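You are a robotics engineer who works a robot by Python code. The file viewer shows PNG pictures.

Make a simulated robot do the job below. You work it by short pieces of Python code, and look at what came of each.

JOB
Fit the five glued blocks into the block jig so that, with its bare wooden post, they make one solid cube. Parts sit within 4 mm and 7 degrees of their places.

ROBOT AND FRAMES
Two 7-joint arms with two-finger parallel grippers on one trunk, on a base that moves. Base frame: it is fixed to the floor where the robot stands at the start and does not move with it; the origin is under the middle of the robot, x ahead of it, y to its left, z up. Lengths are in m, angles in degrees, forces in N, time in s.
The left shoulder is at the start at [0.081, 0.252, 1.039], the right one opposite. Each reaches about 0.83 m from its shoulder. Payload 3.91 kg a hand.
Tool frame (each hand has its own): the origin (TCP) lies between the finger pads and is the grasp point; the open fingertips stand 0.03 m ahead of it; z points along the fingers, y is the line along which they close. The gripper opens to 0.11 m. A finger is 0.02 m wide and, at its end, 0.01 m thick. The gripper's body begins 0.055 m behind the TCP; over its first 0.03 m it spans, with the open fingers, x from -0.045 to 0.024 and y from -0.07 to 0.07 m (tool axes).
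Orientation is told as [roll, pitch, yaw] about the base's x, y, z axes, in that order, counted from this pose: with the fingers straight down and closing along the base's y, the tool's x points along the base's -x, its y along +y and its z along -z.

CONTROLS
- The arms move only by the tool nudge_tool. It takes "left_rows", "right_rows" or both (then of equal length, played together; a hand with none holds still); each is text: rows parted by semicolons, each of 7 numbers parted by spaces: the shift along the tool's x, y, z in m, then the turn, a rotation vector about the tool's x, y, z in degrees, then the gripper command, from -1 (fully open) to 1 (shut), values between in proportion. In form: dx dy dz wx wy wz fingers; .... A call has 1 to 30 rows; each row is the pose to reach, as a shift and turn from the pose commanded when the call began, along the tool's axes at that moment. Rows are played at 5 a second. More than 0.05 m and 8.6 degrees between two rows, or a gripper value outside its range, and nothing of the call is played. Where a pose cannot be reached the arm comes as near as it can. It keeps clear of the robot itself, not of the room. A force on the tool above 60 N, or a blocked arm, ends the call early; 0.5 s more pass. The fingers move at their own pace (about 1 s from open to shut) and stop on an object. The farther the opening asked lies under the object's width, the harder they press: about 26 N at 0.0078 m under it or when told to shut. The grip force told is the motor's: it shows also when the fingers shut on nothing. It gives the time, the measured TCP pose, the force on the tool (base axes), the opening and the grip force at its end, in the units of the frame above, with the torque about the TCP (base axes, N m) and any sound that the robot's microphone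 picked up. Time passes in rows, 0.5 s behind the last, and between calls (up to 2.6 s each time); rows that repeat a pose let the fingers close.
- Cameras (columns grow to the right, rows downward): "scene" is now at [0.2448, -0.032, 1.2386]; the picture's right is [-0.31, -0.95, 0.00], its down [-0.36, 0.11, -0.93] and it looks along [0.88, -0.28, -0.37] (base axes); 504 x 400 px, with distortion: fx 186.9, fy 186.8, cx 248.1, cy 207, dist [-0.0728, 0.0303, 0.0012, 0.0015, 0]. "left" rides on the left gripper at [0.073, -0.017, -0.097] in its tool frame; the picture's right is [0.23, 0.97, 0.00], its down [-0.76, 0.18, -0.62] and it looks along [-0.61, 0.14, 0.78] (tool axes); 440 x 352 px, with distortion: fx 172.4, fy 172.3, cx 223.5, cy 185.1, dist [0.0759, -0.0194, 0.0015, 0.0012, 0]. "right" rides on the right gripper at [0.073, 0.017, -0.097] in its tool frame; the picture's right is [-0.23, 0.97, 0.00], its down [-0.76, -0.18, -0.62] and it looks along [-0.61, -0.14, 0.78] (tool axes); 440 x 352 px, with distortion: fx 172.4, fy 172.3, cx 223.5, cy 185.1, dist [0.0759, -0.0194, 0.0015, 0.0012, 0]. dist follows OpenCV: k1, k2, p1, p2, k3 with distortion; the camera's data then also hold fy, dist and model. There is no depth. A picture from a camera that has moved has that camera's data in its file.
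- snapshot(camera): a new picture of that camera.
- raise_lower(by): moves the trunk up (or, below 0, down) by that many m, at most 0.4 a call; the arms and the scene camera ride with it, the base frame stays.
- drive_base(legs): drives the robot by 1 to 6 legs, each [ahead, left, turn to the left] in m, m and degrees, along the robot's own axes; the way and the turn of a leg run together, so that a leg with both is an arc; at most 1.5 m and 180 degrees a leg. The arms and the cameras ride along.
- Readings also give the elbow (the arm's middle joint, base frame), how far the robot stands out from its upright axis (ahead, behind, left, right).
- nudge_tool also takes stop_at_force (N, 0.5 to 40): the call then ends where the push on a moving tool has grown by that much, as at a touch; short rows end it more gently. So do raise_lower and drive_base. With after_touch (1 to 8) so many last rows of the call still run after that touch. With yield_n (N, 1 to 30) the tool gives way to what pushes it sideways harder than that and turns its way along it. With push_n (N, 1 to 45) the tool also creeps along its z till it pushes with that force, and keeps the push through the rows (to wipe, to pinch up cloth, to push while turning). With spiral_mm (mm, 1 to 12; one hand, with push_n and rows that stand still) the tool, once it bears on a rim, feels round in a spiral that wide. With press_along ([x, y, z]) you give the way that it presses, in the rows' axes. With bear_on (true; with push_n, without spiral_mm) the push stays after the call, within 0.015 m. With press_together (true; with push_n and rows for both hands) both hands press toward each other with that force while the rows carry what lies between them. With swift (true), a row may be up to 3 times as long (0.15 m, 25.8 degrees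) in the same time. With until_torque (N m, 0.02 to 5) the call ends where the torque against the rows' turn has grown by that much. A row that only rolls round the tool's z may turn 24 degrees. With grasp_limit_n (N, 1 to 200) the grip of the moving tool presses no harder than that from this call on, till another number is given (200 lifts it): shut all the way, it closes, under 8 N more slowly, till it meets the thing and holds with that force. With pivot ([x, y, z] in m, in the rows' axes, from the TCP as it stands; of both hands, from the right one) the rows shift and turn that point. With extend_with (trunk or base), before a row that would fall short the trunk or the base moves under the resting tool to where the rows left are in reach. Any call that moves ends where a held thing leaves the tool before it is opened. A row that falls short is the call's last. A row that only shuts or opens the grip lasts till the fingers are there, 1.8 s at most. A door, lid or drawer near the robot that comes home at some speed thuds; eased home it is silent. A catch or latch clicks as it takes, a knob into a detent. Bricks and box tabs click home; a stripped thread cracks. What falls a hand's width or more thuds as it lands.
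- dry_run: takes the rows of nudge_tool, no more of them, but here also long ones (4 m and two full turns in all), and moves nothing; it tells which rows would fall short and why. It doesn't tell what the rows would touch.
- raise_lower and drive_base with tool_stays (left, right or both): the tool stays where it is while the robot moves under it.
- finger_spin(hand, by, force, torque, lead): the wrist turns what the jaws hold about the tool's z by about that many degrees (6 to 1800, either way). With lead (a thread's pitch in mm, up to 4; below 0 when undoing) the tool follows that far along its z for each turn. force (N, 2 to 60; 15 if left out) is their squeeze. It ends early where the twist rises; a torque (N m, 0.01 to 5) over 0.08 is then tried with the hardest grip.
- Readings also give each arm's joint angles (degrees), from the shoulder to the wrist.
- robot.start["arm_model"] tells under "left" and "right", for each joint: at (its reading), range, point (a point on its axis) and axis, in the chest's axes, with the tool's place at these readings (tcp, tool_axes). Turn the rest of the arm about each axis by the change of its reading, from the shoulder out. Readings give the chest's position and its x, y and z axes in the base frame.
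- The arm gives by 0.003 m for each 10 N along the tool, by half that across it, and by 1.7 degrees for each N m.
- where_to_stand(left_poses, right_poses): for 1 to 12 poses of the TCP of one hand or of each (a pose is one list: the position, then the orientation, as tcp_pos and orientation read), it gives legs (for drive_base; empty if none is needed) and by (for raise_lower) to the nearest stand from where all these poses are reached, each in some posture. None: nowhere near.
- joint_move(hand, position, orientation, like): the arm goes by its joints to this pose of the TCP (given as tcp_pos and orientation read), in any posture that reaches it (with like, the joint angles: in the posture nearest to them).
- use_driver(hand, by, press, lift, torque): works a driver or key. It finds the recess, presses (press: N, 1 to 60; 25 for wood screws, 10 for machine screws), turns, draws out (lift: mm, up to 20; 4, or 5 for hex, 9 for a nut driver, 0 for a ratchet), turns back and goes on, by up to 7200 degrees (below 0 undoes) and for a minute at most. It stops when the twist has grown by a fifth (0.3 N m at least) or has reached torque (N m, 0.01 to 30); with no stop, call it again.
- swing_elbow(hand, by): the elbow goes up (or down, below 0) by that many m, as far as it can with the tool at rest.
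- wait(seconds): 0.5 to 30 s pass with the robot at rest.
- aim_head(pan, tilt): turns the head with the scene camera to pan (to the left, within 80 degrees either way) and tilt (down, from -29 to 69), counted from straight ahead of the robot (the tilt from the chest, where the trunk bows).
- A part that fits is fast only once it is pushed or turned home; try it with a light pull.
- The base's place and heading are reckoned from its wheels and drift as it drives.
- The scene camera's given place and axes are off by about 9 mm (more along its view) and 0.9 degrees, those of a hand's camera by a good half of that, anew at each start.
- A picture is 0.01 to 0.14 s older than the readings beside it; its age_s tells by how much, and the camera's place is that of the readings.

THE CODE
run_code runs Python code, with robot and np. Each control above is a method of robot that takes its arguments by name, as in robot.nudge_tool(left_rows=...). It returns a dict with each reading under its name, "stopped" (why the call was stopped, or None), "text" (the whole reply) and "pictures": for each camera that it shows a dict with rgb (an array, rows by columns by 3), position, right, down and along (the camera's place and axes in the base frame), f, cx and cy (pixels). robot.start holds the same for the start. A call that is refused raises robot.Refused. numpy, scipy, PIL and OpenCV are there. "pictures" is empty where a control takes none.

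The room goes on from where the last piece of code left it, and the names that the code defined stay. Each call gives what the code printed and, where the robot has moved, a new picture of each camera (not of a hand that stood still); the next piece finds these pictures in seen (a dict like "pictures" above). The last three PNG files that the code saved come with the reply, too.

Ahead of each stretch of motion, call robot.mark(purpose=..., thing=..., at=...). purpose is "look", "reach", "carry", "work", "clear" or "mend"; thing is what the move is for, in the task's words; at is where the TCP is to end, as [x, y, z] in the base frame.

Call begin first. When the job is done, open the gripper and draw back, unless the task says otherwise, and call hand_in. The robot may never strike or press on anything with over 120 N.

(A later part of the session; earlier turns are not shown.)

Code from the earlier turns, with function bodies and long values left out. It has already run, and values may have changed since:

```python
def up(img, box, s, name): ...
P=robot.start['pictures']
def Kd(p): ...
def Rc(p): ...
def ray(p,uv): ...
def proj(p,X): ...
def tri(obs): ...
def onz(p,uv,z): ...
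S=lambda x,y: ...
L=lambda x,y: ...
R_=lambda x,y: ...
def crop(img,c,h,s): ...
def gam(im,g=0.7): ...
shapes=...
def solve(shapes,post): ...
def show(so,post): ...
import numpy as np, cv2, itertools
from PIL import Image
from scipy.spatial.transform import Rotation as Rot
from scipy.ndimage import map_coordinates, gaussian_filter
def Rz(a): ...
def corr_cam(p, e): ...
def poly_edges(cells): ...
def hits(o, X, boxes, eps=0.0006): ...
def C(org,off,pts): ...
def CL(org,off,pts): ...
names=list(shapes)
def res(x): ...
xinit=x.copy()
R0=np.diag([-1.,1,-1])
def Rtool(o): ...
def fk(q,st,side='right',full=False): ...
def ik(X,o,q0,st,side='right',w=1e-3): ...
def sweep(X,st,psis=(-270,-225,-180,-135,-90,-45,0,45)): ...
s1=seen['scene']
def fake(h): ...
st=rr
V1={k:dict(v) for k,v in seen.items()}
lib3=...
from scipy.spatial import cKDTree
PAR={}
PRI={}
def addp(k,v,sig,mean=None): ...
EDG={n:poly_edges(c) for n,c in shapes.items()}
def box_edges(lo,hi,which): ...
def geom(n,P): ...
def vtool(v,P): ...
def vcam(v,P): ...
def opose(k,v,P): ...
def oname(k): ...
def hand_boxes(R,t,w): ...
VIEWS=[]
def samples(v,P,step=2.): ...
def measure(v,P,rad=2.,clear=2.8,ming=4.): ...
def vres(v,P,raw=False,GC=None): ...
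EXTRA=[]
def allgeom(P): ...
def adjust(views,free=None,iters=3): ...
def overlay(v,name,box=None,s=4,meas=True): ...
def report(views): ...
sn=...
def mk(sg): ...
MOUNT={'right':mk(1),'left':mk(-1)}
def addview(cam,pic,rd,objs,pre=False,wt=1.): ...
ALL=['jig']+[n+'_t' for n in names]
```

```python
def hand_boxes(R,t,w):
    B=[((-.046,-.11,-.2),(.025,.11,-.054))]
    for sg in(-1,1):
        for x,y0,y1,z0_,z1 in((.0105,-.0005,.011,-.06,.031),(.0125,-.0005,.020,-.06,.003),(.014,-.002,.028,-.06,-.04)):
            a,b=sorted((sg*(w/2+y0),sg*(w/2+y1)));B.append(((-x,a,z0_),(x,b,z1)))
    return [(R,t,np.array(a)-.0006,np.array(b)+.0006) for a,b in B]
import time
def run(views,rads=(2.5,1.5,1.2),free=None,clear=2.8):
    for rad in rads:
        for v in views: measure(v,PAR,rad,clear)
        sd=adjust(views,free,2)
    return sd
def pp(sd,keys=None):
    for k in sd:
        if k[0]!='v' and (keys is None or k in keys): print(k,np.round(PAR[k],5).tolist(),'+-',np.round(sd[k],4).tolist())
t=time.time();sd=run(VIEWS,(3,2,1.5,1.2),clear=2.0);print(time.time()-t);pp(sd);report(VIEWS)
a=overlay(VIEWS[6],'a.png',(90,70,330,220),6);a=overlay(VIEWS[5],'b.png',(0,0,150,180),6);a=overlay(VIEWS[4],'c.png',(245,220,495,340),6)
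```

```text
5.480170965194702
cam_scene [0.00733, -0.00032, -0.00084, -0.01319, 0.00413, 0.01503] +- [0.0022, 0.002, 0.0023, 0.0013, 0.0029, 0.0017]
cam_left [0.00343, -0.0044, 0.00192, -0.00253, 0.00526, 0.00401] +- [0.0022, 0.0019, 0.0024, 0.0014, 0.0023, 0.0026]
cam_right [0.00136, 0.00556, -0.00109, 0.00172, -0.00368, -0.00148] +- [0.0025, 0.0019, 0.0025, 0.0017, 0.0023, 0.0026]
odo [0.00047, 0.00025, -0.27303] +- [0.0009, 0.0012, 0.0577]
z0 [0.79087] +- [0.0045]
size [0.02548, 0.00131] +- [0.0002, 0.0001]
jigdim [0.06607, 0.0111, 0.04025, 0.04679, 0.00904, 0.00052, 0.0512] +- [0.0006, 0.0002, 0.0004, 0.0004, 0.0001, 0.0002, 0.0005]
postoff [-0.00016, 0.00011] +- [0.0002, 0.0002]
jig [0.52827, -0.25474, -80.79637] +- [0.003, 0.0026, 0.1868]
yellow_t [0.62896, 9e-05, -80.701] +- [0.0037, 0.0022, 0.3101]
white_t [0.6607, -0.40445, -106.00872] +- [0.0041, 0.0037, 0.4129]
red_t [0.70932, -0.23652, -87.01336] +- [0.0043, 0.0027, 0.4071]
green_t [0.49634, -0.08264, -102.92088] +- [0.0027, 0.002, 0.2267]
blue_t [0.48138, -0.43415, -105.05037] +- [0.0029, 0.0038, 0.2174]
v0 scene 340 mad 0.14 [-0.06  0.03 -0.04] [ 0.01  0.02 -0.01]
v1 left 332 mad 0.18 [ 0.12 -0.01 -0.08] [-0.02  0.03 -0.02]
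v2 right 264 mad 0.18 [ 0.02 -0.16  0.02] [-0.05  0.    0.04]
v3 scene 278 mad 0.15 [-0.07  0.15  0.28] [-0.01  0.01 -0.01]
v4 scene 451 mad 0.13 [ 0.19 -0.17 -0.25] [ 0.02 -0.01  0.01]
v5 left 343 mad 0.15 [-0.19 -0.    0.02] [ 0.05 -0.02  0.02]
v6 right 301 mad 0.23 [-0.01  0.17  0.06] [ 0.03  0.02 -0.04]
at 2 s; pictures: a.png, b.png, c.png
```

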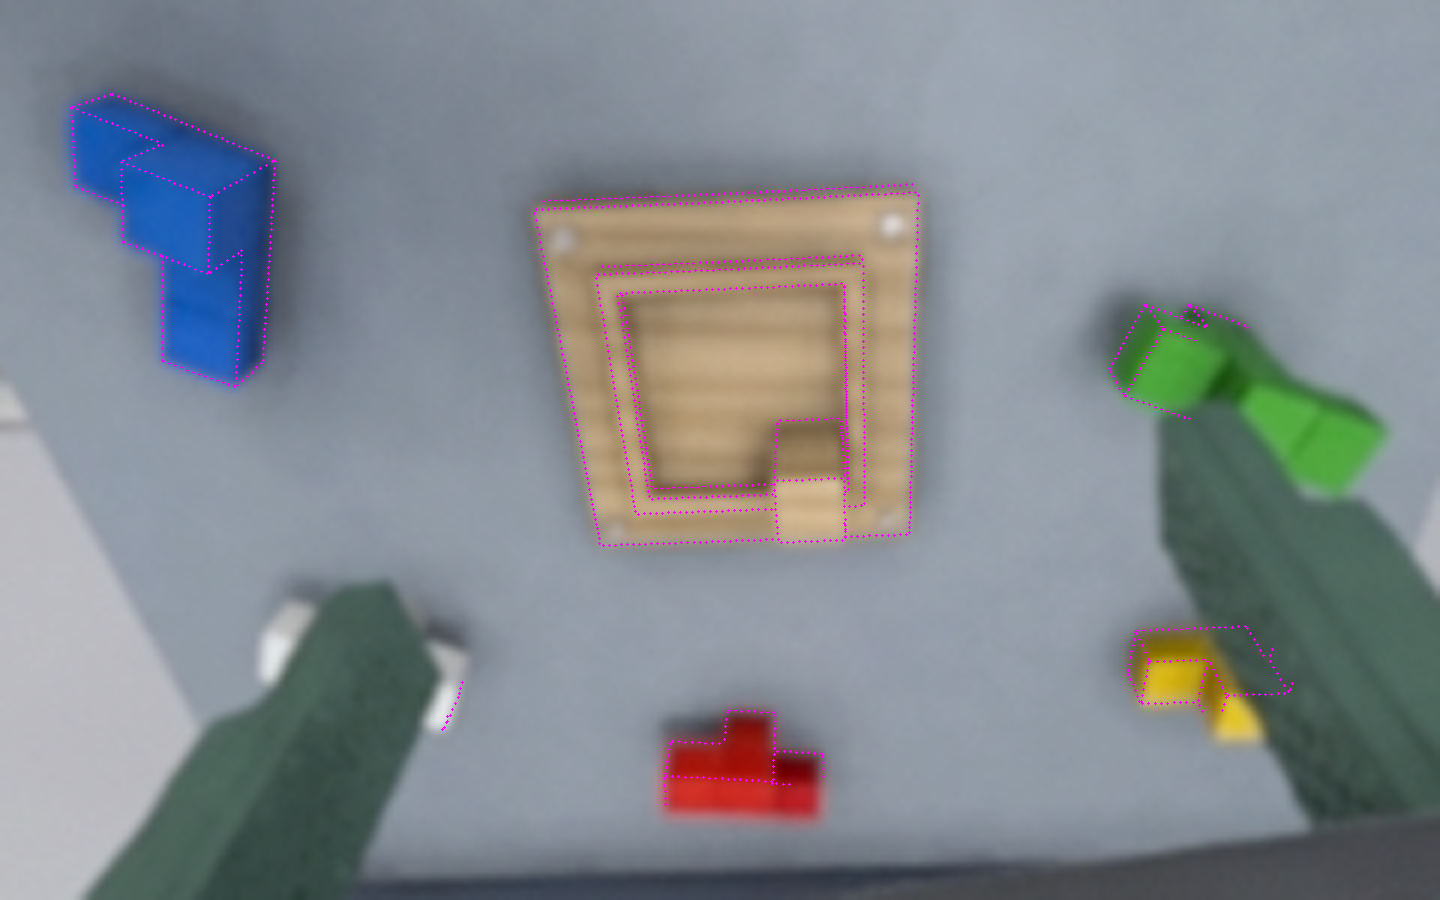

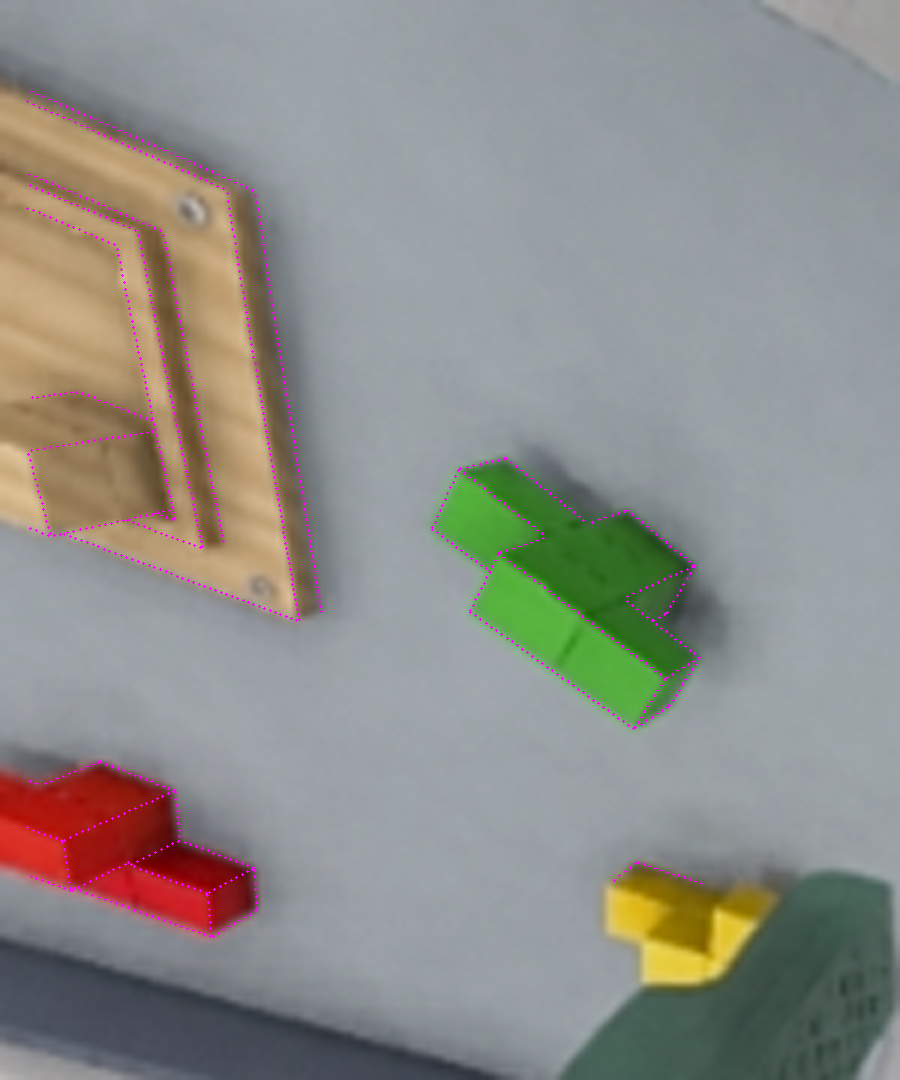

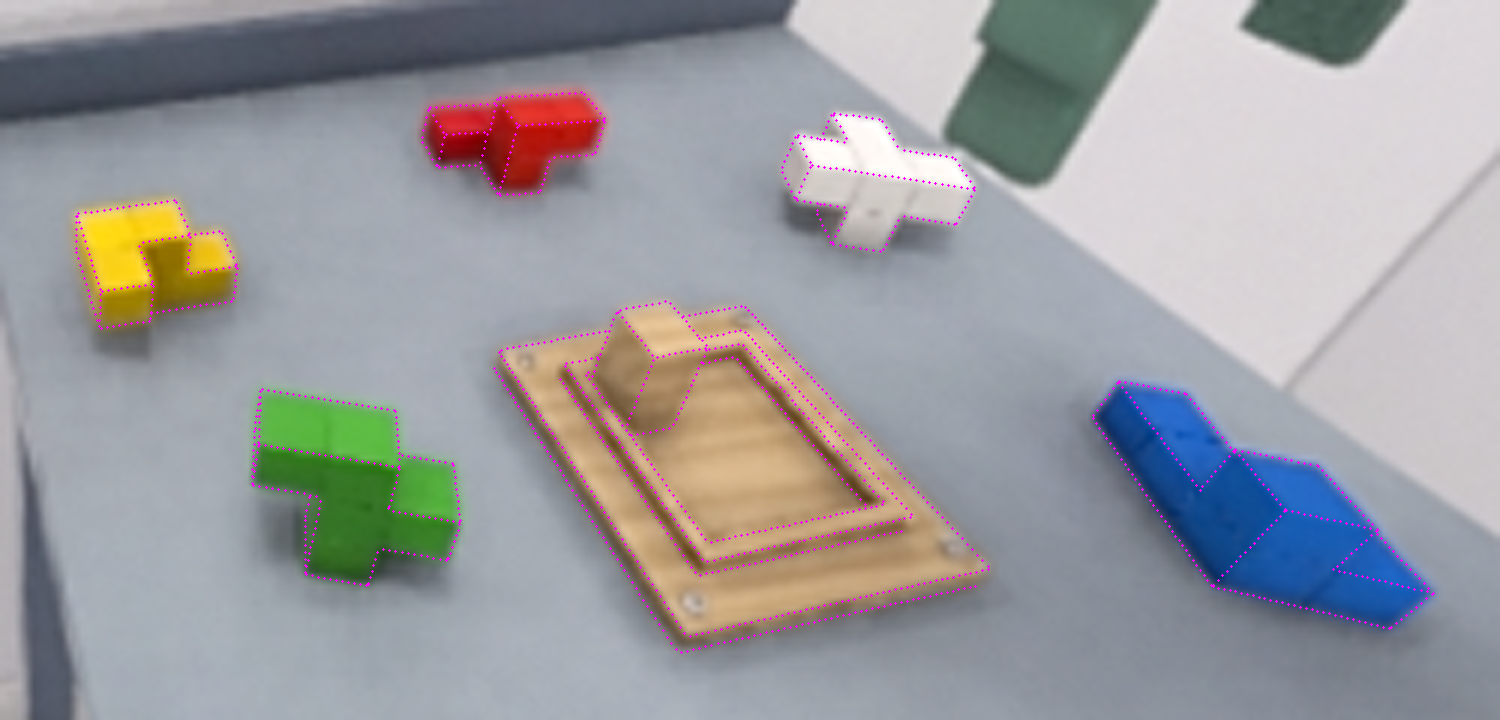

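```python
def drawfing(v,name,box,s=5):
    x0,y0,x1,y1=box
    im=cv2.resize(gam(v['pic']['rgb'],.6)[y0:y1,x0:x1],None,fx=s,fy=s,interpolation=cv2.INTER_CUBIC)
    cam=vcam(v,PAR);R,t=vtool(v,PAR);w=v['hands'][v['cam']=='right'][2]
    for sg in(-1,1):
        a,b=sorted((sg*w/2,sg*(w/2+.01)))
        for p0,p1 in box_edges((-.01,a,-.05),(.01,b,.03),'tv'):
            X=np.linspace(p0,p1,30)@R.T+t
            for u in proj(cam,X): cv2.circle(im,(int(round((u[0]-x0+.5)*s-.5)),int(round((u[1]-y0+.5)*s-.5))),1,(255,0,255),-1)
    Image.fromarray(im).save(name)
drawfing(VIEWS[6],'a.png',(70,120,390,270),5);drawfing(VIEWS[5],'b.png',(10,130,370,290),4)
```

```text
at 2 s; pictures: a.png, b.png
```

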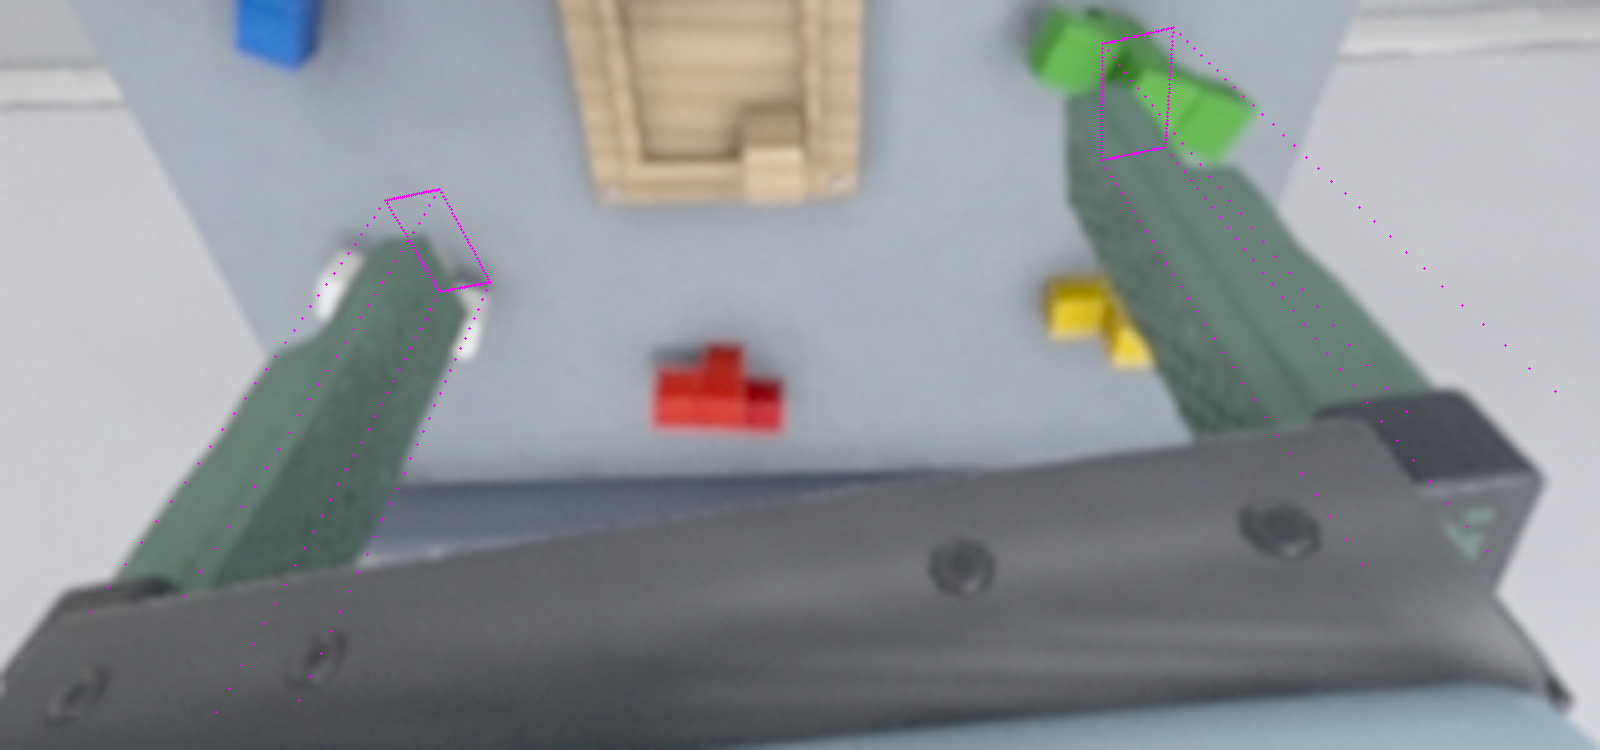

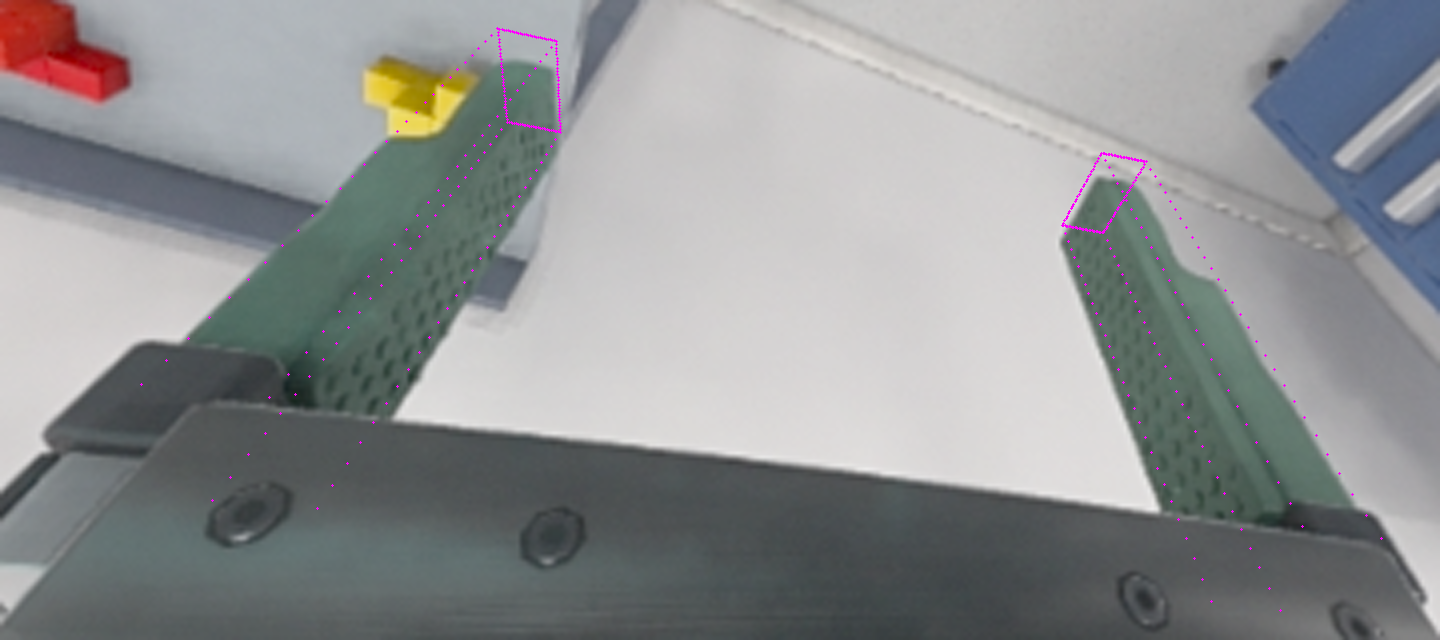

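```python
def upg(img,box,s,g=.55):
    x0,y0,x1,y1=box
    return cv2.resize(gam(img,g)[y0:y1,x0:x1],None,fx=s,fy=s,interpolation=cv2.INTER_CUBIC)
ri=V1['right']['rgb'];li=V1['left']['rgb']
Image.fromarray(np.hstack([upg(ri,(75,150,175,270),7),upg(ri,(250,125,350,245),7)])).save('a.png')
Image.fromarray(np.hstack([upg(li,(60,140,160,280),7),upg(li,(265,160,365,300),7)])).save('b.png')
```

```text
at 2 s; pictures: a.png, b.png
```

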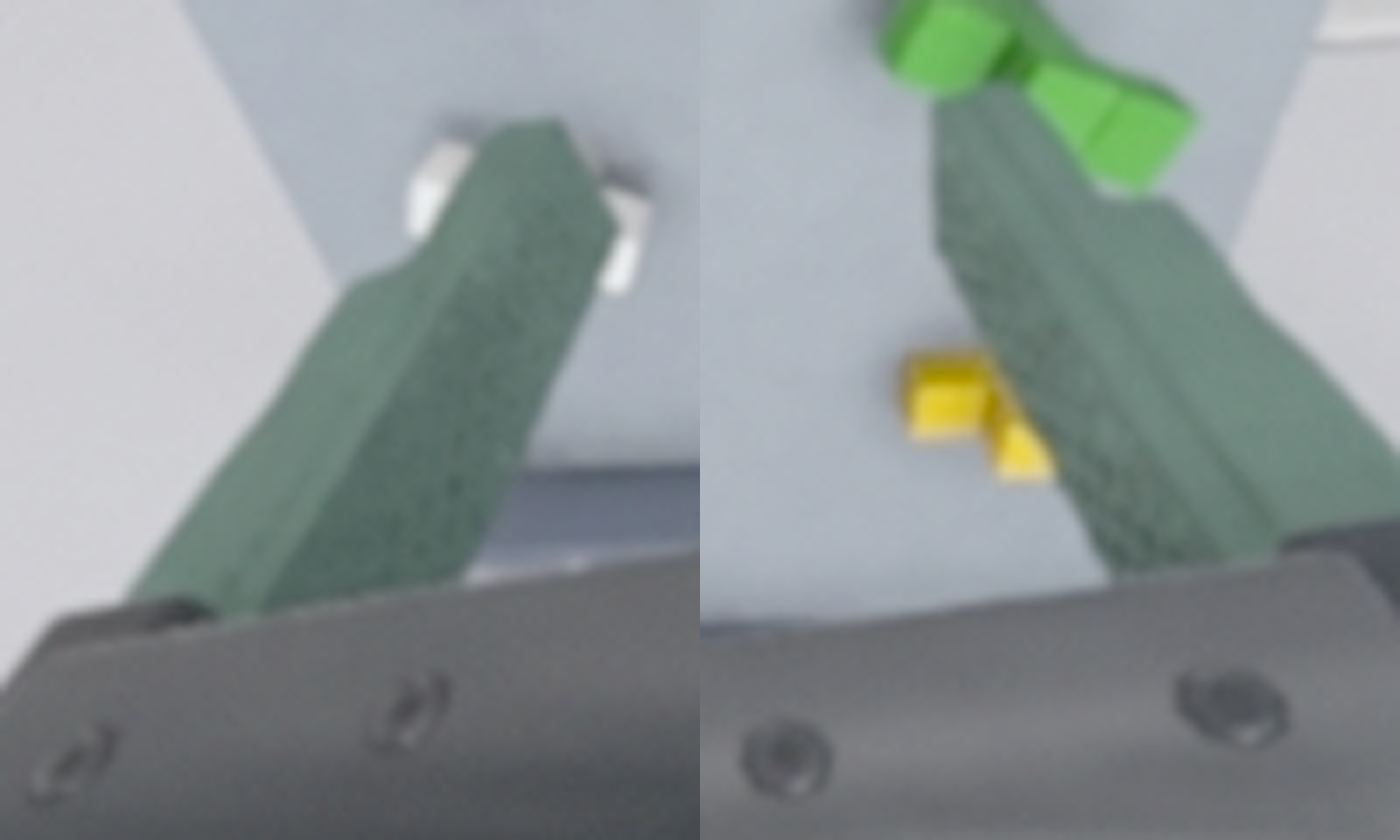

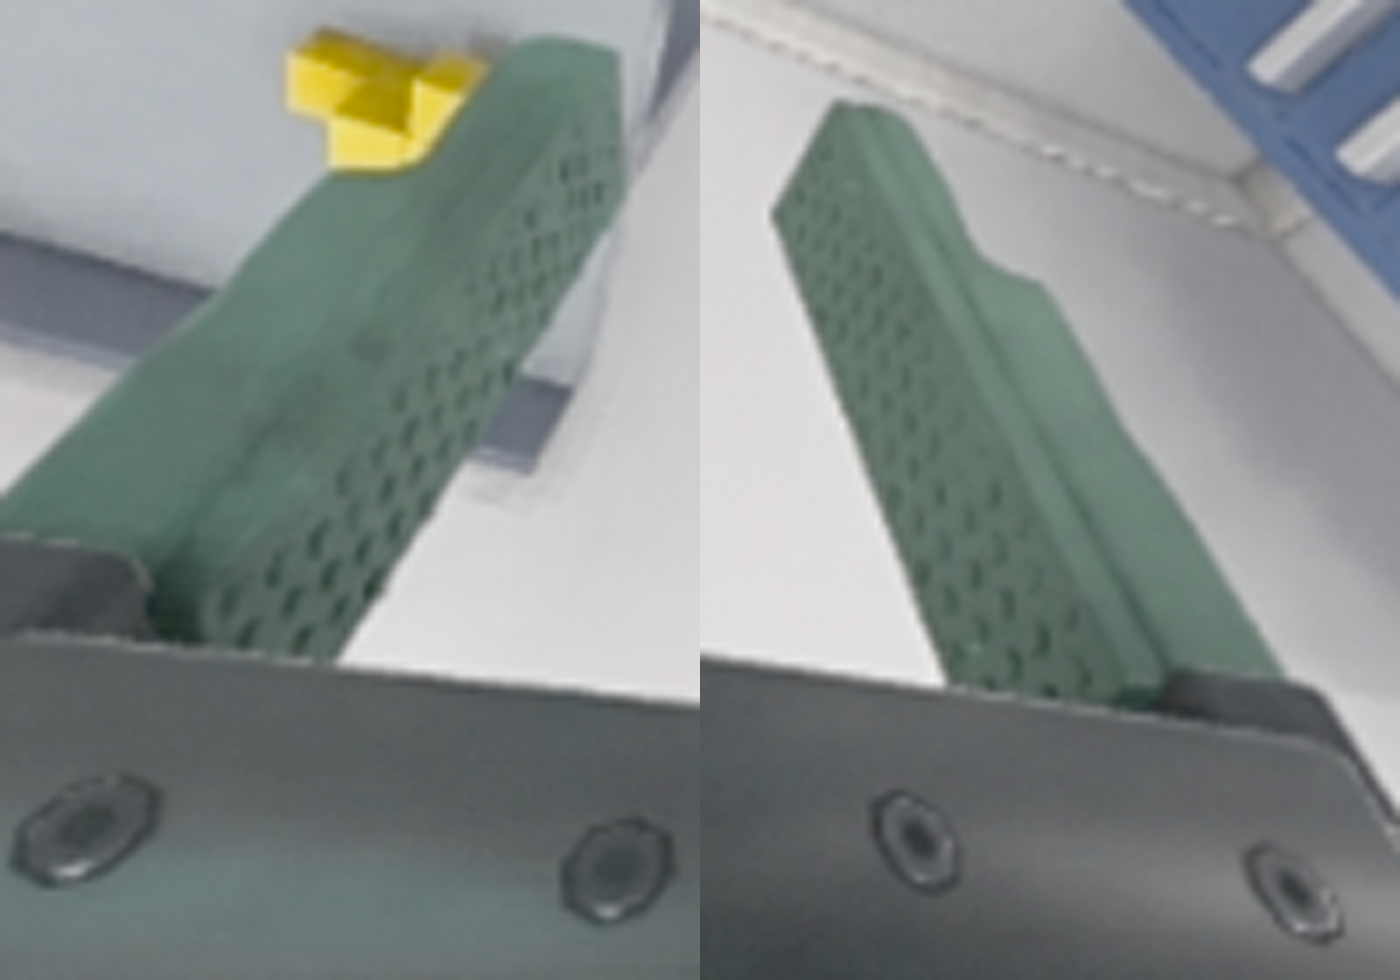

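```python
def U(org,off,x,y,s=7): return np.array([org[0]+(x-off+.5)/s-.5,org[1]+(y+.5)/s-.5])
FO={'right':dict(tip=[(-1,1,U((75,150),0,558,120)),(-1,-1,U((75,150),0,619,230)),(1,1,U((250,125),700,934,103)),(1,-1,U((250,125),700,938,248))],
  edge=[(-1,1,U((75,150),0,262,610)),(-1,-1,U((75,150),0,466,580)),(1,1,U((250,125),700,1228,565)),(1,-1,U((250,125),700,1110,583))],
  scr=[U((75,150),0,73,765),U((75,150),0,410,712),U((250,125),700,787,759),U((250,125),700,1232,707)]),
 'left':dict(tip=[(-1,1,U((60,140),0,617,55)),(-1,-1,U((60,140),0,624,190)),(1,1,U((265,160),700,837,101)),(1,-1,U((265,160),700,772,213))],
  edge=[(-1,-1,U((60,140),0,335,662)),(1,1,U((265,160),700,1135,690)),(1,-1,U((265,160),700,948,686))],
  scr=[U((60,140),0,86,829),U((60,140),0,618,870),U((265,160),700,916,841),U((265,160),700,1294,893)])}
def toolcam(cam,P):
    Rm,tm=MOUNT[cam];p=dict(V1[cam]);p.update(position=tm,right=Rm[:,0],down=Rm[:,1],along=Rm[:,2]);return corr_cam(p,P['cam_'+cam])
addp('fing',[.01,.03,.01,0],[.0015,.001,.002,.0006]);addp('screw',[.022,.025,.05,-.065,0],[.004,.02,.02,.02,.001])
def fres(P):
    out=[];hw,zt,hb,oy=P['fing'];sx,y1,y2,sz,so=P['screw']
    for cam,d in FO.items():
        c=toolcam(cam,P)
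        for sy,sx_,uv in d['tip']: out+=list((proj(c,[sx_*hw,sy*(.055+oy),zt])[0]-uv)/.5)
        for sy,sx_,uv in d['edge']:
            a,b=proj(c,[[sx_*hb,sy*(.055+oy),-.04],[sx_*(hb*.8+hw*.2),sy*(.055+oy),-.025]]);T=(b-a)/np.linalg.norm(b-a)
            out.append(((uv-a)@[-T[1],T[0]])/.6)
        for y,uv in zip((-y2,-y1,y1,y2),d['scr']): out+=list((proj(c,[sx,y+so,sz])[0]-uv)/.6)
    return np.array(out)
EXTRA[:]=[(fres,['cam_left','cam_right','fing','screw'])]
adjust(VIEWS,None,5)
sd=run(VIEWS,(1.5,1.2),clear=2.0);pp(sd);report(VIEWS);print(np.round(fres(PAR),1))
drawfing(VIEWS[6],'a.png',(70,120,390,270),5)
```

```text
cam_scene [0.00777, 0.00278, -0.00273, -0.01405, 0.00703, 0.01565] +- [0.0007, 0.0011, 0.0011, 0.0012, 0.0015, 0.001]
cam_left [0.00447, -0.0084, 0.00184, -0.00094, 0.00262, 0.00584] +- [0.0002, 0.0006, 0.0014, 0.0013, 0.0012, 0.0011]
cam_right [0.00593, -0.00118, -0.00449, -0.00113, -0.00547, -1e-05] +- [0.0003, 0.0006, 0.0014, 0.0013, 0.0014, 0.0012]
odo [0.00026, 0.00054, -0.28053] +- [0.0005, 0.0006, 0.0564]
z0 [0.79633] +- [0.0018]
size [0.02507, 0.00134] +- [0.0001, 0.0001]
jigdim [0.06497, 0.01089, 0.03958, 0.04605, 0.00893, 0.00049, 0.05032] +- [0.0001, 0.0001, 0.0001, 0.0001, 0.0001, 0.0002, 0.0003]
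postoff [-0.00014, 5e-05] +- [0.0002, 0.0002]
jig [0.51905, -0.25125, -80.91868] +- [0.0011, 0.0005, 0.0921]
yellow_t [0.61853, -0.0011, -81.04106] +- [0.0013, 0.0006, 0.2391]
white_t [0.64851, -0.39862, -106.04741] +- [0.0014, 0.0008, 0.3264]
red_t [0.69673, -0.23373, -87.1418] +- [0.0014, 0.0006, 0.3662]
green_t [0.48807, -0.08192, -103.03851] +- [0.001, 0.0004, 0.1474]
blue_t [0.47244, -0.42757, -105.21944] +- [0.0011, 0.0008, 0.1438]
fing [0.00907, 0.02923, 0.00944, -0.00012] +- [0.0002, 0.0009, 0.0002, 0.0005]
screw [0.02287, 0.0246, 0.0449, -0.06289, 0.0001] +- [0.0005, 0.0003, 0.0005, 0.0012, 0.0001]
v0 scene 350 mad 0.14 [-0.18  0.14  0.02] [-0.01  0.02 -0.01]
v1 left 359 mad 0.18 [-0.    0.05  0.01] [-0.02  0.05 -0.03]
v2 right 332 mad 0.18 [ 0.22 -0.32  0.01] [-0.03 -0.01  0.01]
v3 scene 278 mad 0.14 [-0.04  0.15  0.28] [-0.01  0.01 -0.01]
v4 scene 462 mad 0.14 [ 0.27 -0.25 -0.34] [ 0.04 -0.01 -0.  ]
v5 left 351 mad 0.16 [-0.36 -0.08  0.  ] [ 0.06 -0.    0.01]
v6 right 335 mad 0.21 [0.11 0.32 0.02] [ 0.02  0.01 -0.06]
[ 0.1 -0.2  1.3  0.3 -0.4  0.3 -0.8 -1.5  0.8  0.2 -0.3 -0.9  0.2  0.5  0.   0.5 -0.2  0.1 -0.  -0.3 -0.  -0.1  0.   1.5 -0.7  0.2  0.1  0.3  0.3  0.2 -0.4
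 -0.  -0.   0.  -0.2  0.2 -0.1  0.1 -0.4]
at 2 s; pictures: a.png
```

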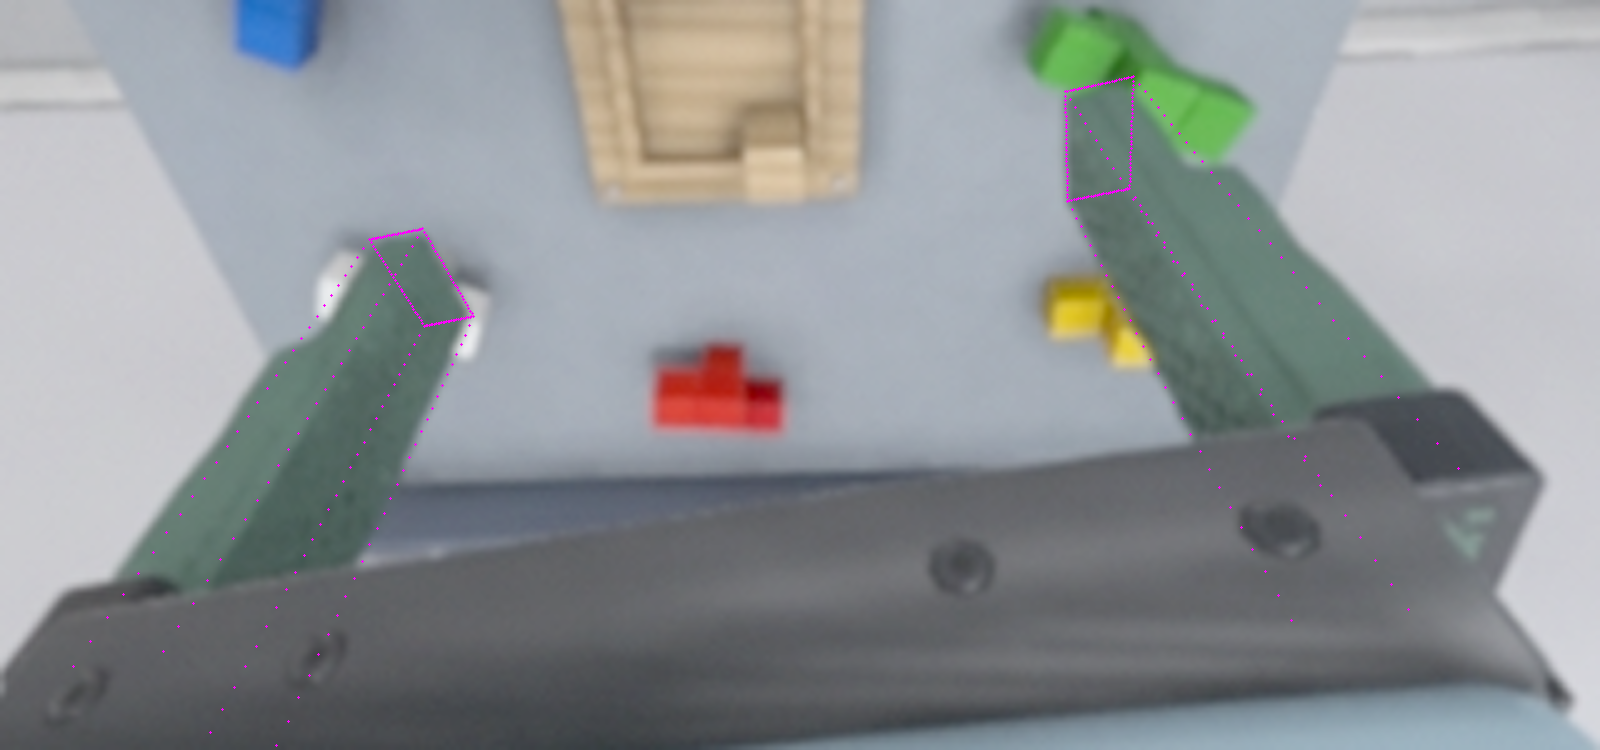

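```python
lib4=r'''
CMD={}
def yaw_of(R,near):
    e=Rot.from_matrix(R@R0).as_euler('xyz',degrees=True);e[2]+=360*np.round((near-e[2])/360);return e
def gcmd(w): return float(np.clip(1-w/.055,-1,1))
def sstep(u): u=np.clip(u,0,1);return u*u*(3-2*u)
def plan(pts,o1,g1,turn=(0,1),gr=(0,1),vmax=.04,wmax=8.2,rad=.04,nmin=2,hold=0):
    pts=[CMD['X']]+[np.array(p,float) for p in pts];dense=[pts[0]]
    for i in range(1,len(pts)-1):
        a,b,c=pts[i-1:i+2];r1=min(rad,np.linalg.norm(a-b)*.5);r2=min(rad,np.linalg.norm(c-b)*.5)
        p=b+(a-b)/np.linalg.norm(a-b)*r1;q=b+(c-b)/np.linalg.norm(c-b)*r2
        for u in np.linspace(0,1,12):dense.append((1-u)**2*p+2*u*(1-u)*b+u*u*q)
    dense=np.array(dense+[pts[-1]]);sl=np.r_[0,np.cumsum(np.linalg.norm(np.diff(dense,axis=0),axis=1)+1e-9)]
    u=np.linspace(0,1,400);X=np.stack([np.interp(u*sl[-1],sl,dense[:,k]) for k in range(3)],1)
    o0=np.array(CMD['o'],float);o1=np.array(o1,float)
    f=np.clip((u-turn[0])/(turn[1]-turn[0]),0,1);O=o0+(o1-o0)*f[:,None]
    cost=np.maximum(np.linalg.norm(np.diff(X,axis=0),axis=1)/vmax,np.linalg.norm(np.diff(O,axis=0),axis=1)/wmax)+1e-9
    c=np.r_[0,np.cumsum(cost)];n=max(nmin,int(np.ceil(c[-1]+1.2)))
    w=np.ones(n)
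    if n>=4:w[0]=.6;w[-1]=.35;w[-2]=.8
    while c[-1]/w.sum()>1:n+=1;w=np.r_[w[:1],1,w[1:]]
    uu=np.interp(np.cumsum(w)/w.sum()*c[-1],c,u)
    out=[]
    for a in uu:
        out.append((np.array([np.interp(a,u,X[:,k]) for k in range(3)]),np.array([np.interp(a,u,O[:,k]) for k in range(3)]),CMD['g']+(g1-CMD['g'])*np.clip((a-gr[0])/(gr[1]-gr[0]),0,1)))
    return out+[out[-1]]*hold
def rows_of(pl):
    R=Rtool(CMD['o']);rows=[]
    for X,o,g in pl:
        d=R.T@(X-CMD['X']);w=np.degrees(Rot.from_matrix(R.T@Rtool(o)).as_rotvec())
        rows.append(' '.join('%.5f'%x for x in d)+' '+' '.join('%.3f'%x for x in w)+' %.3f'%g)
    return '; '.join(rows)
def brief(r):
    print('t',r['time'],'stopped',r['stopped'],'tcp',r['right_tcp_pos'],r['right_orientation'],'F',r['right_force'],'T',r['right_ft_torque'],'w',r['right_grip_width'],r['right_grip_force'])
    print('  q',r['right_joint angles'],'elbow',r['right_elbow'],'chest',r['chest position'])
    std=('time','left_','right_tcp','right_ori','right_force:','right_ft','right_grip','right_joint','right_elbow','trunk','robot x','stands','chest','head')
    for ln in r['text'].split('\n'):
        if not ln.startswith(std):print('  >',ln)
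def go(pl,**kw):
    global last
    r=robot.nudge_tool(right_rows=rows_of(pl),**kw);last=r
    X,o,g=pl[-1];CMD.update(X=X.copy(),o=o.copy(),g=g)
    brief(r);print('  meas-cmd mm',np.round((np.array(r['right_tcp_pos'])-X)*1000,1),np.round(yaw_of(Rtool(r['right_orientation']),o[2])-o,2))
    if r['stopped']:
        CMD.update(X=np.array(r['right_tcp_pos']),o=yaw_of(Rtool(r['right_orientation']),o[2]))
    return r
def dry(pl): print(len(pl),robot.dry_run(right_rows=rows_of(pl))['text'])
def getpic(r,cam='right'):
    return r['pictures'][cam] if cam in r['pictures'] else robot.snapshot(camera=cam)['pictures'][cam]
'''
exec(lib4)
CMD.update(X=VIEWS[6]['X'].copy(),o=yaw_of(VIEWS[6]['Rt'],20),g=-1.)
print(CMD)
b=PAR['blue_t'];tgt=np.array([b[0],b[1],.915])
pl_=plan([tgt+[0,0,.06],tgt],[0,0,b[2]+90],gcmd(.056),turn=(0,.8),gr=(0,.7),rad=.06)
dry(pl_)
robot.mark(purpose="reach",thing="blue block",at=[float(b[0]),float(b[1]),.853])
r=go(pl_)
v=addview('right',getpic(r),r,ALL)
print(r['pictures'].keys())
```

```text
{'X': array([ 0.4399, -0.2402,  1.0878]), 'o': array([-0.0989,  0.0875, 19.8789]), 'g': -1.0}
9 every row is in reach
t 5.0 stopped None tcp [0.4731, -0.4282, 0.9137] [0.2, 0.3, -14.9] F [-0.5, -0.8, 0.0] T [0.02, 0.0, -0.01] w 0.0559 0.2
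  q [84.0, 116.8, -53.4, 116.9, -74.6, 82.7, -140.5] elbow [0.1832, -0.5311, 1.1332] chest [0.0588, 0.0221, 1.051]
  > right joints allow a turn about the tool's z of: [340.0, -30.0]
  meas-cmd mm [ 0.7 -0.6 -1.3] [0.2  0.3  0.32]
dict_keys([])
at 5 s; pictures: scene, right
```

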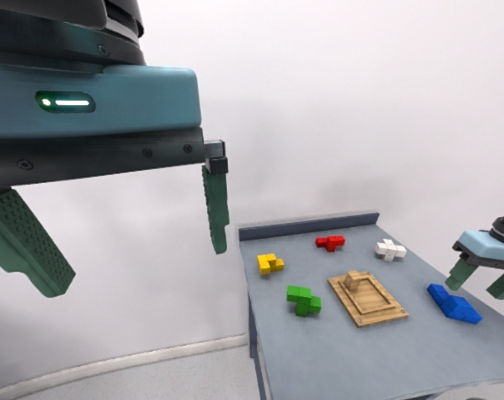

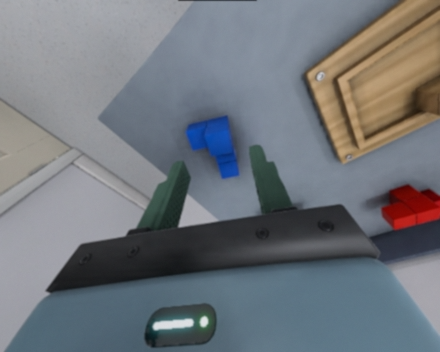

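```python
print(v['Xq'],v['Xr'],yaw_of(v['Rq'],0),yaw_of(v['Rr'],0))
p2=seen['right'];print(p2['position']-v['pic']['position'],p2['age_s'])
for rad in(4,3,2):
    measure(v,PAR,rad);adjust(VIEWS,None,2)
sd=run(VIEWS,(1.5,1.2),clear=2.2);pp(sd);report(VIEWS)
a=overlay(v,'a.png',(160,0,440,240),5)
up(v['pic']['rgb'],(290,0,440,180),7,'b.png')
```

```text
[ 0.4732 -0.4266  0.9147] [ 0.4731 -0.4282  0.9137] [  0.3465   0.1672 -14.982 ] [  0.2   0.3 -14.9]
[0.     0.0008 0.0005] 0.022
cam_scene [0.00782, 0.0026, -0.00291, -0.01387, 0.00727, 0.0151] +- [0.0007, 0.0011, 0.001, 0.0011, 0.0013, 0.001]
cam_left [0.00449, -0.00839, 0.00152, -0.0009, 0.00231, 0.00559] +- [0.0002, 0.0006, 0.0013, 0.0012, 0.0011, 0.001]
cam_right [0.00599, -0.00108, -0.00483, -0.00042, -0.00579, -0.00088] +- [0.0002, 0.0006, 0.0013, 0.0011, 0.0011, 0.001]
odo [0.00056, 0.00073, -0.29371] +- [0.0004, 0.0006, 0.0538]
z0 [0.79743] +- [0.0016]
size [0.02496, 0.00121] +- [0.0001, 0.0001]
jigdim [0.06483, 0.01075, 0.03958, 0.04602, 0.00895, 0.00073, 0.0503] +- [0.0001, 0.0001, 0.0001, 0.0001, 0.0001, 0.0001, 0.0002]
postoff [-0.00034, 0.00016] +- [0.0001, 0.0001]
jig [0.51865, -0.25112, -80.95078] +- [0.0008, 0.0003, 0.0699]
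yellow_t [0.61788, -0.00141, -80.95922] +- [0.0011, 0.0004, 0.2376]
white_t [0.64802, -0.39833, -105.95717] +- [0.001, 0.0006, 0.3262]
red_t [0.69624, -0.23376, -86.97107] +- [0.0011, 0.0004, 0.3562]
green_t [0.48774, -0.08201, -103.06758] +- [0.0008, 0.0003, 0.1418]
blue_t [0.47217, -0.42733, -105.04744] +- [0.0008, 0.0005, 0.1143]
fing [0.00909, 0.02928, 0.00945, 1e-05] +- [0.0002, 0.0009, 0.0002, 0.0004]
screw [0.02284, 0.02469, 0.04506, -0.06304, 0.00011] +- [0.0004, 0.0003, 0.0005, 0.0011, 0.0001]
v0 scene 299 mad 0.16 [-0.18  0.17  0.02] [-0.01  0.03 -0.  ]
v1 left 327 mad 0.20 [-0.04 -0.05  0.01] [-0.03  0.06 -0.02]
v2 right 291 mad 0.19 [ 0.3  -0.3   0.22] [ 0.02 -0.02 -0.01]
v3 scene 268 mad 0.14 [-0.08  0.2   0.28] [-0.02  0.01 -0.01]
v4 scene 406 mad 0.15 [ 0.34 -0.31 -0.33] [ 0.05 -0.01 -0.  ]
v5 left 346 mad 0.17 [-0.32 -0.18 -0.04] [ 0.06 -0.02  0.  ]
v6 right 340 mad 0.23 [0.16 0.52 0.28] [ 0.05 -0.02 -0.07]
v7 right 595 mad 0.20 [-0.16 -0.04 -0.44] [-0.07  0.07  0.05]
at 5 s; pictures: a.png, b.png
```

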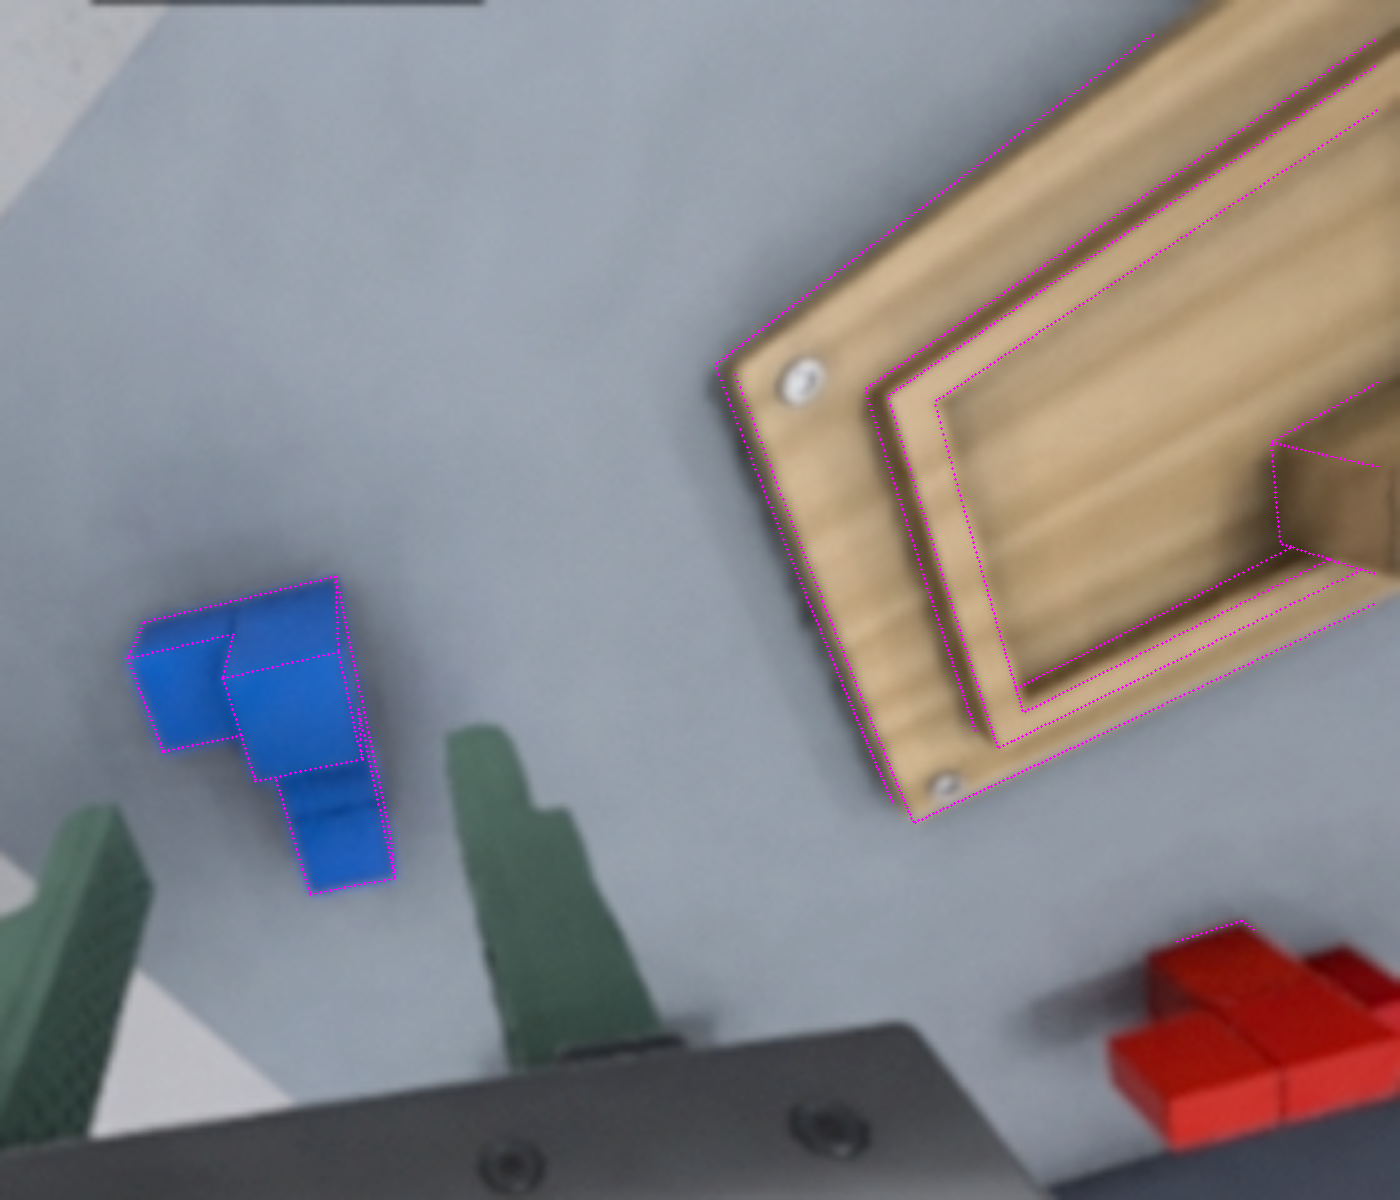

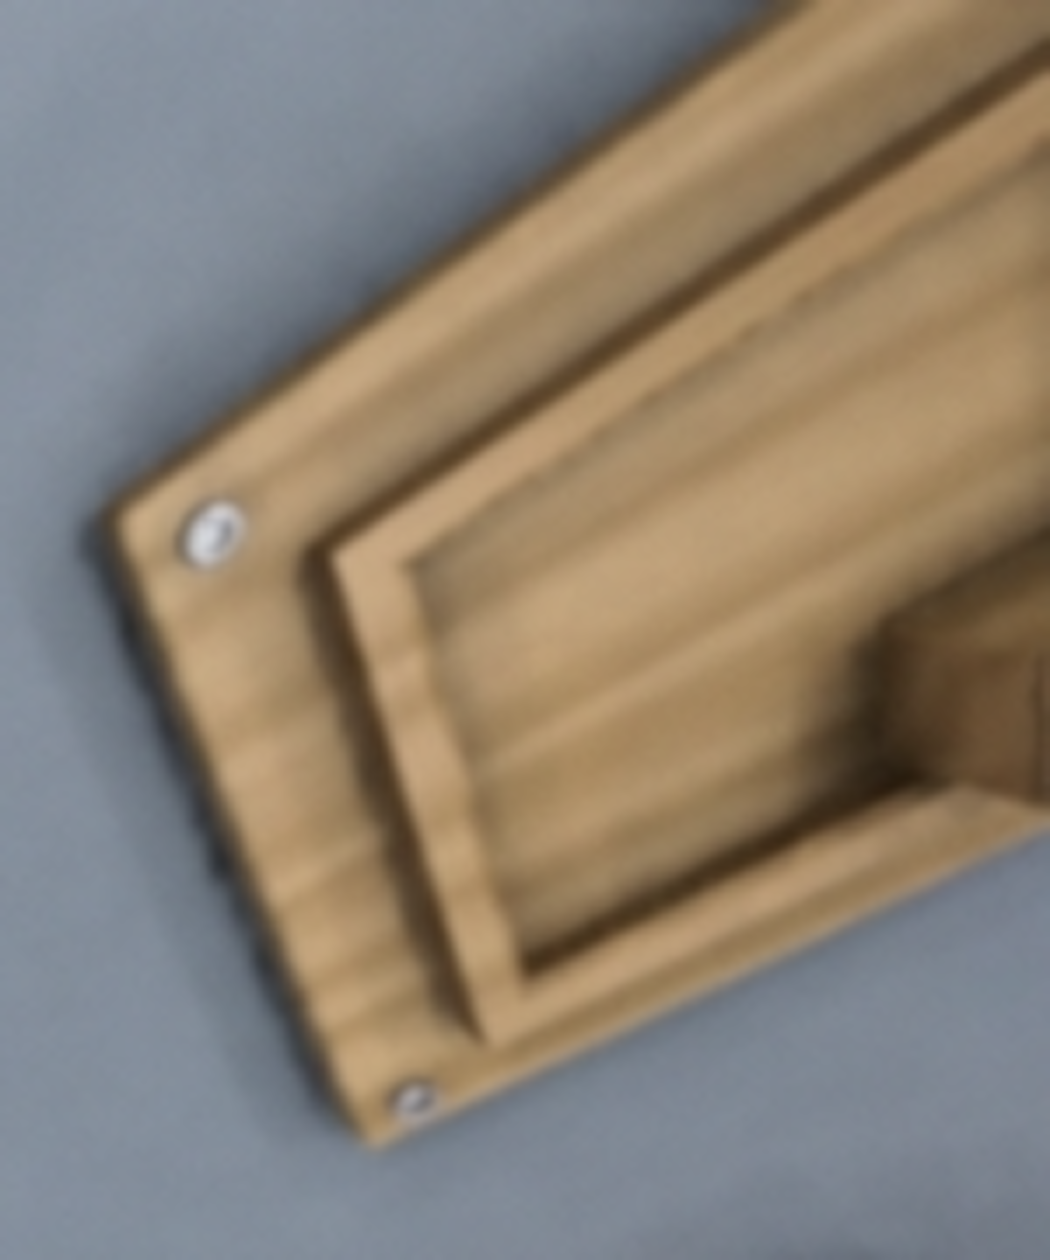

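```python
def hand_boxes(R,t,w):
    B=[((-.046,-.058,-.2),(.0245,.058,-.054)),((-.046,-.11,-.2),(.0245,.11,-.066))]
    for sg in(-1,1):
        for x,y0,y1,z0_,z1 in((.0100,-.0005,.0105,-.06,.0305),(.0110,-.0005,.017,-.06,.006),(.014,-.002,.024,-.06,-.045)):
            a,b=sorted((sg*(w/2+y0),sg*(w/2+y1)));B.append(((-x,a,z0_),(x,b,z1)))
    return [(R,t,np.array(a)-.0006,np.array(b)+.0006) for a,b in B]
def sync(v):
    R,t=vtool(v,PAR);o=yaw_of(R,CMD['o'][2]);print('sync',np.round((t-CMD['X'])*1000,2),np.round(o-CMD['o'],2));CMD.update(X=t.copy(),o=o)
sync(v)
b=PAR['blue_t'];z0=PAR['z0'][0]
tgt=np.array([b[0],b[1],z0+.0238+.004+.030]);o=np.array([0,0,b[2]+90])
pl_=plan([tgt],o,gcmd(.046),vmax=.022,turn=(0,.5))
pl_+=[pl_[-1],(tgt,o,1.)]
print(len(pl_),tgt)
r=go(pl_)
pg=getpic(r);rg=r
```

```text
sync [ 0.54  0.13 -1.22] [0.19 0.29 0.33]
6 [ 0.4722 -0.4273  0.8552]
t 6.9 stopped None tcp [0.4719, -0.4256, 0.8565] [-0.1, -0.4, -15.3] F [-0.4, -0.3, 1.0] T [0.02, -0.03, 0.02] w 0.0237 25.7
  q [81.5, 115.6, -61.3, 118.9, -80.1, 72.9, -138.3] elbow [0.1922, -0.5323, 1.131] chest [0.0588, 0.0221, 1.051]
  > right_mean force: [-0.09, -0.3, 0.18]
  > right joints allow a turn about the tool's z of: [350.0, -30.0]
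  meas-cmd mm [-0.3  1.7  1.3] [-0.1  -0.4  -0.25]
at 7 s; pictures: scene, right
```

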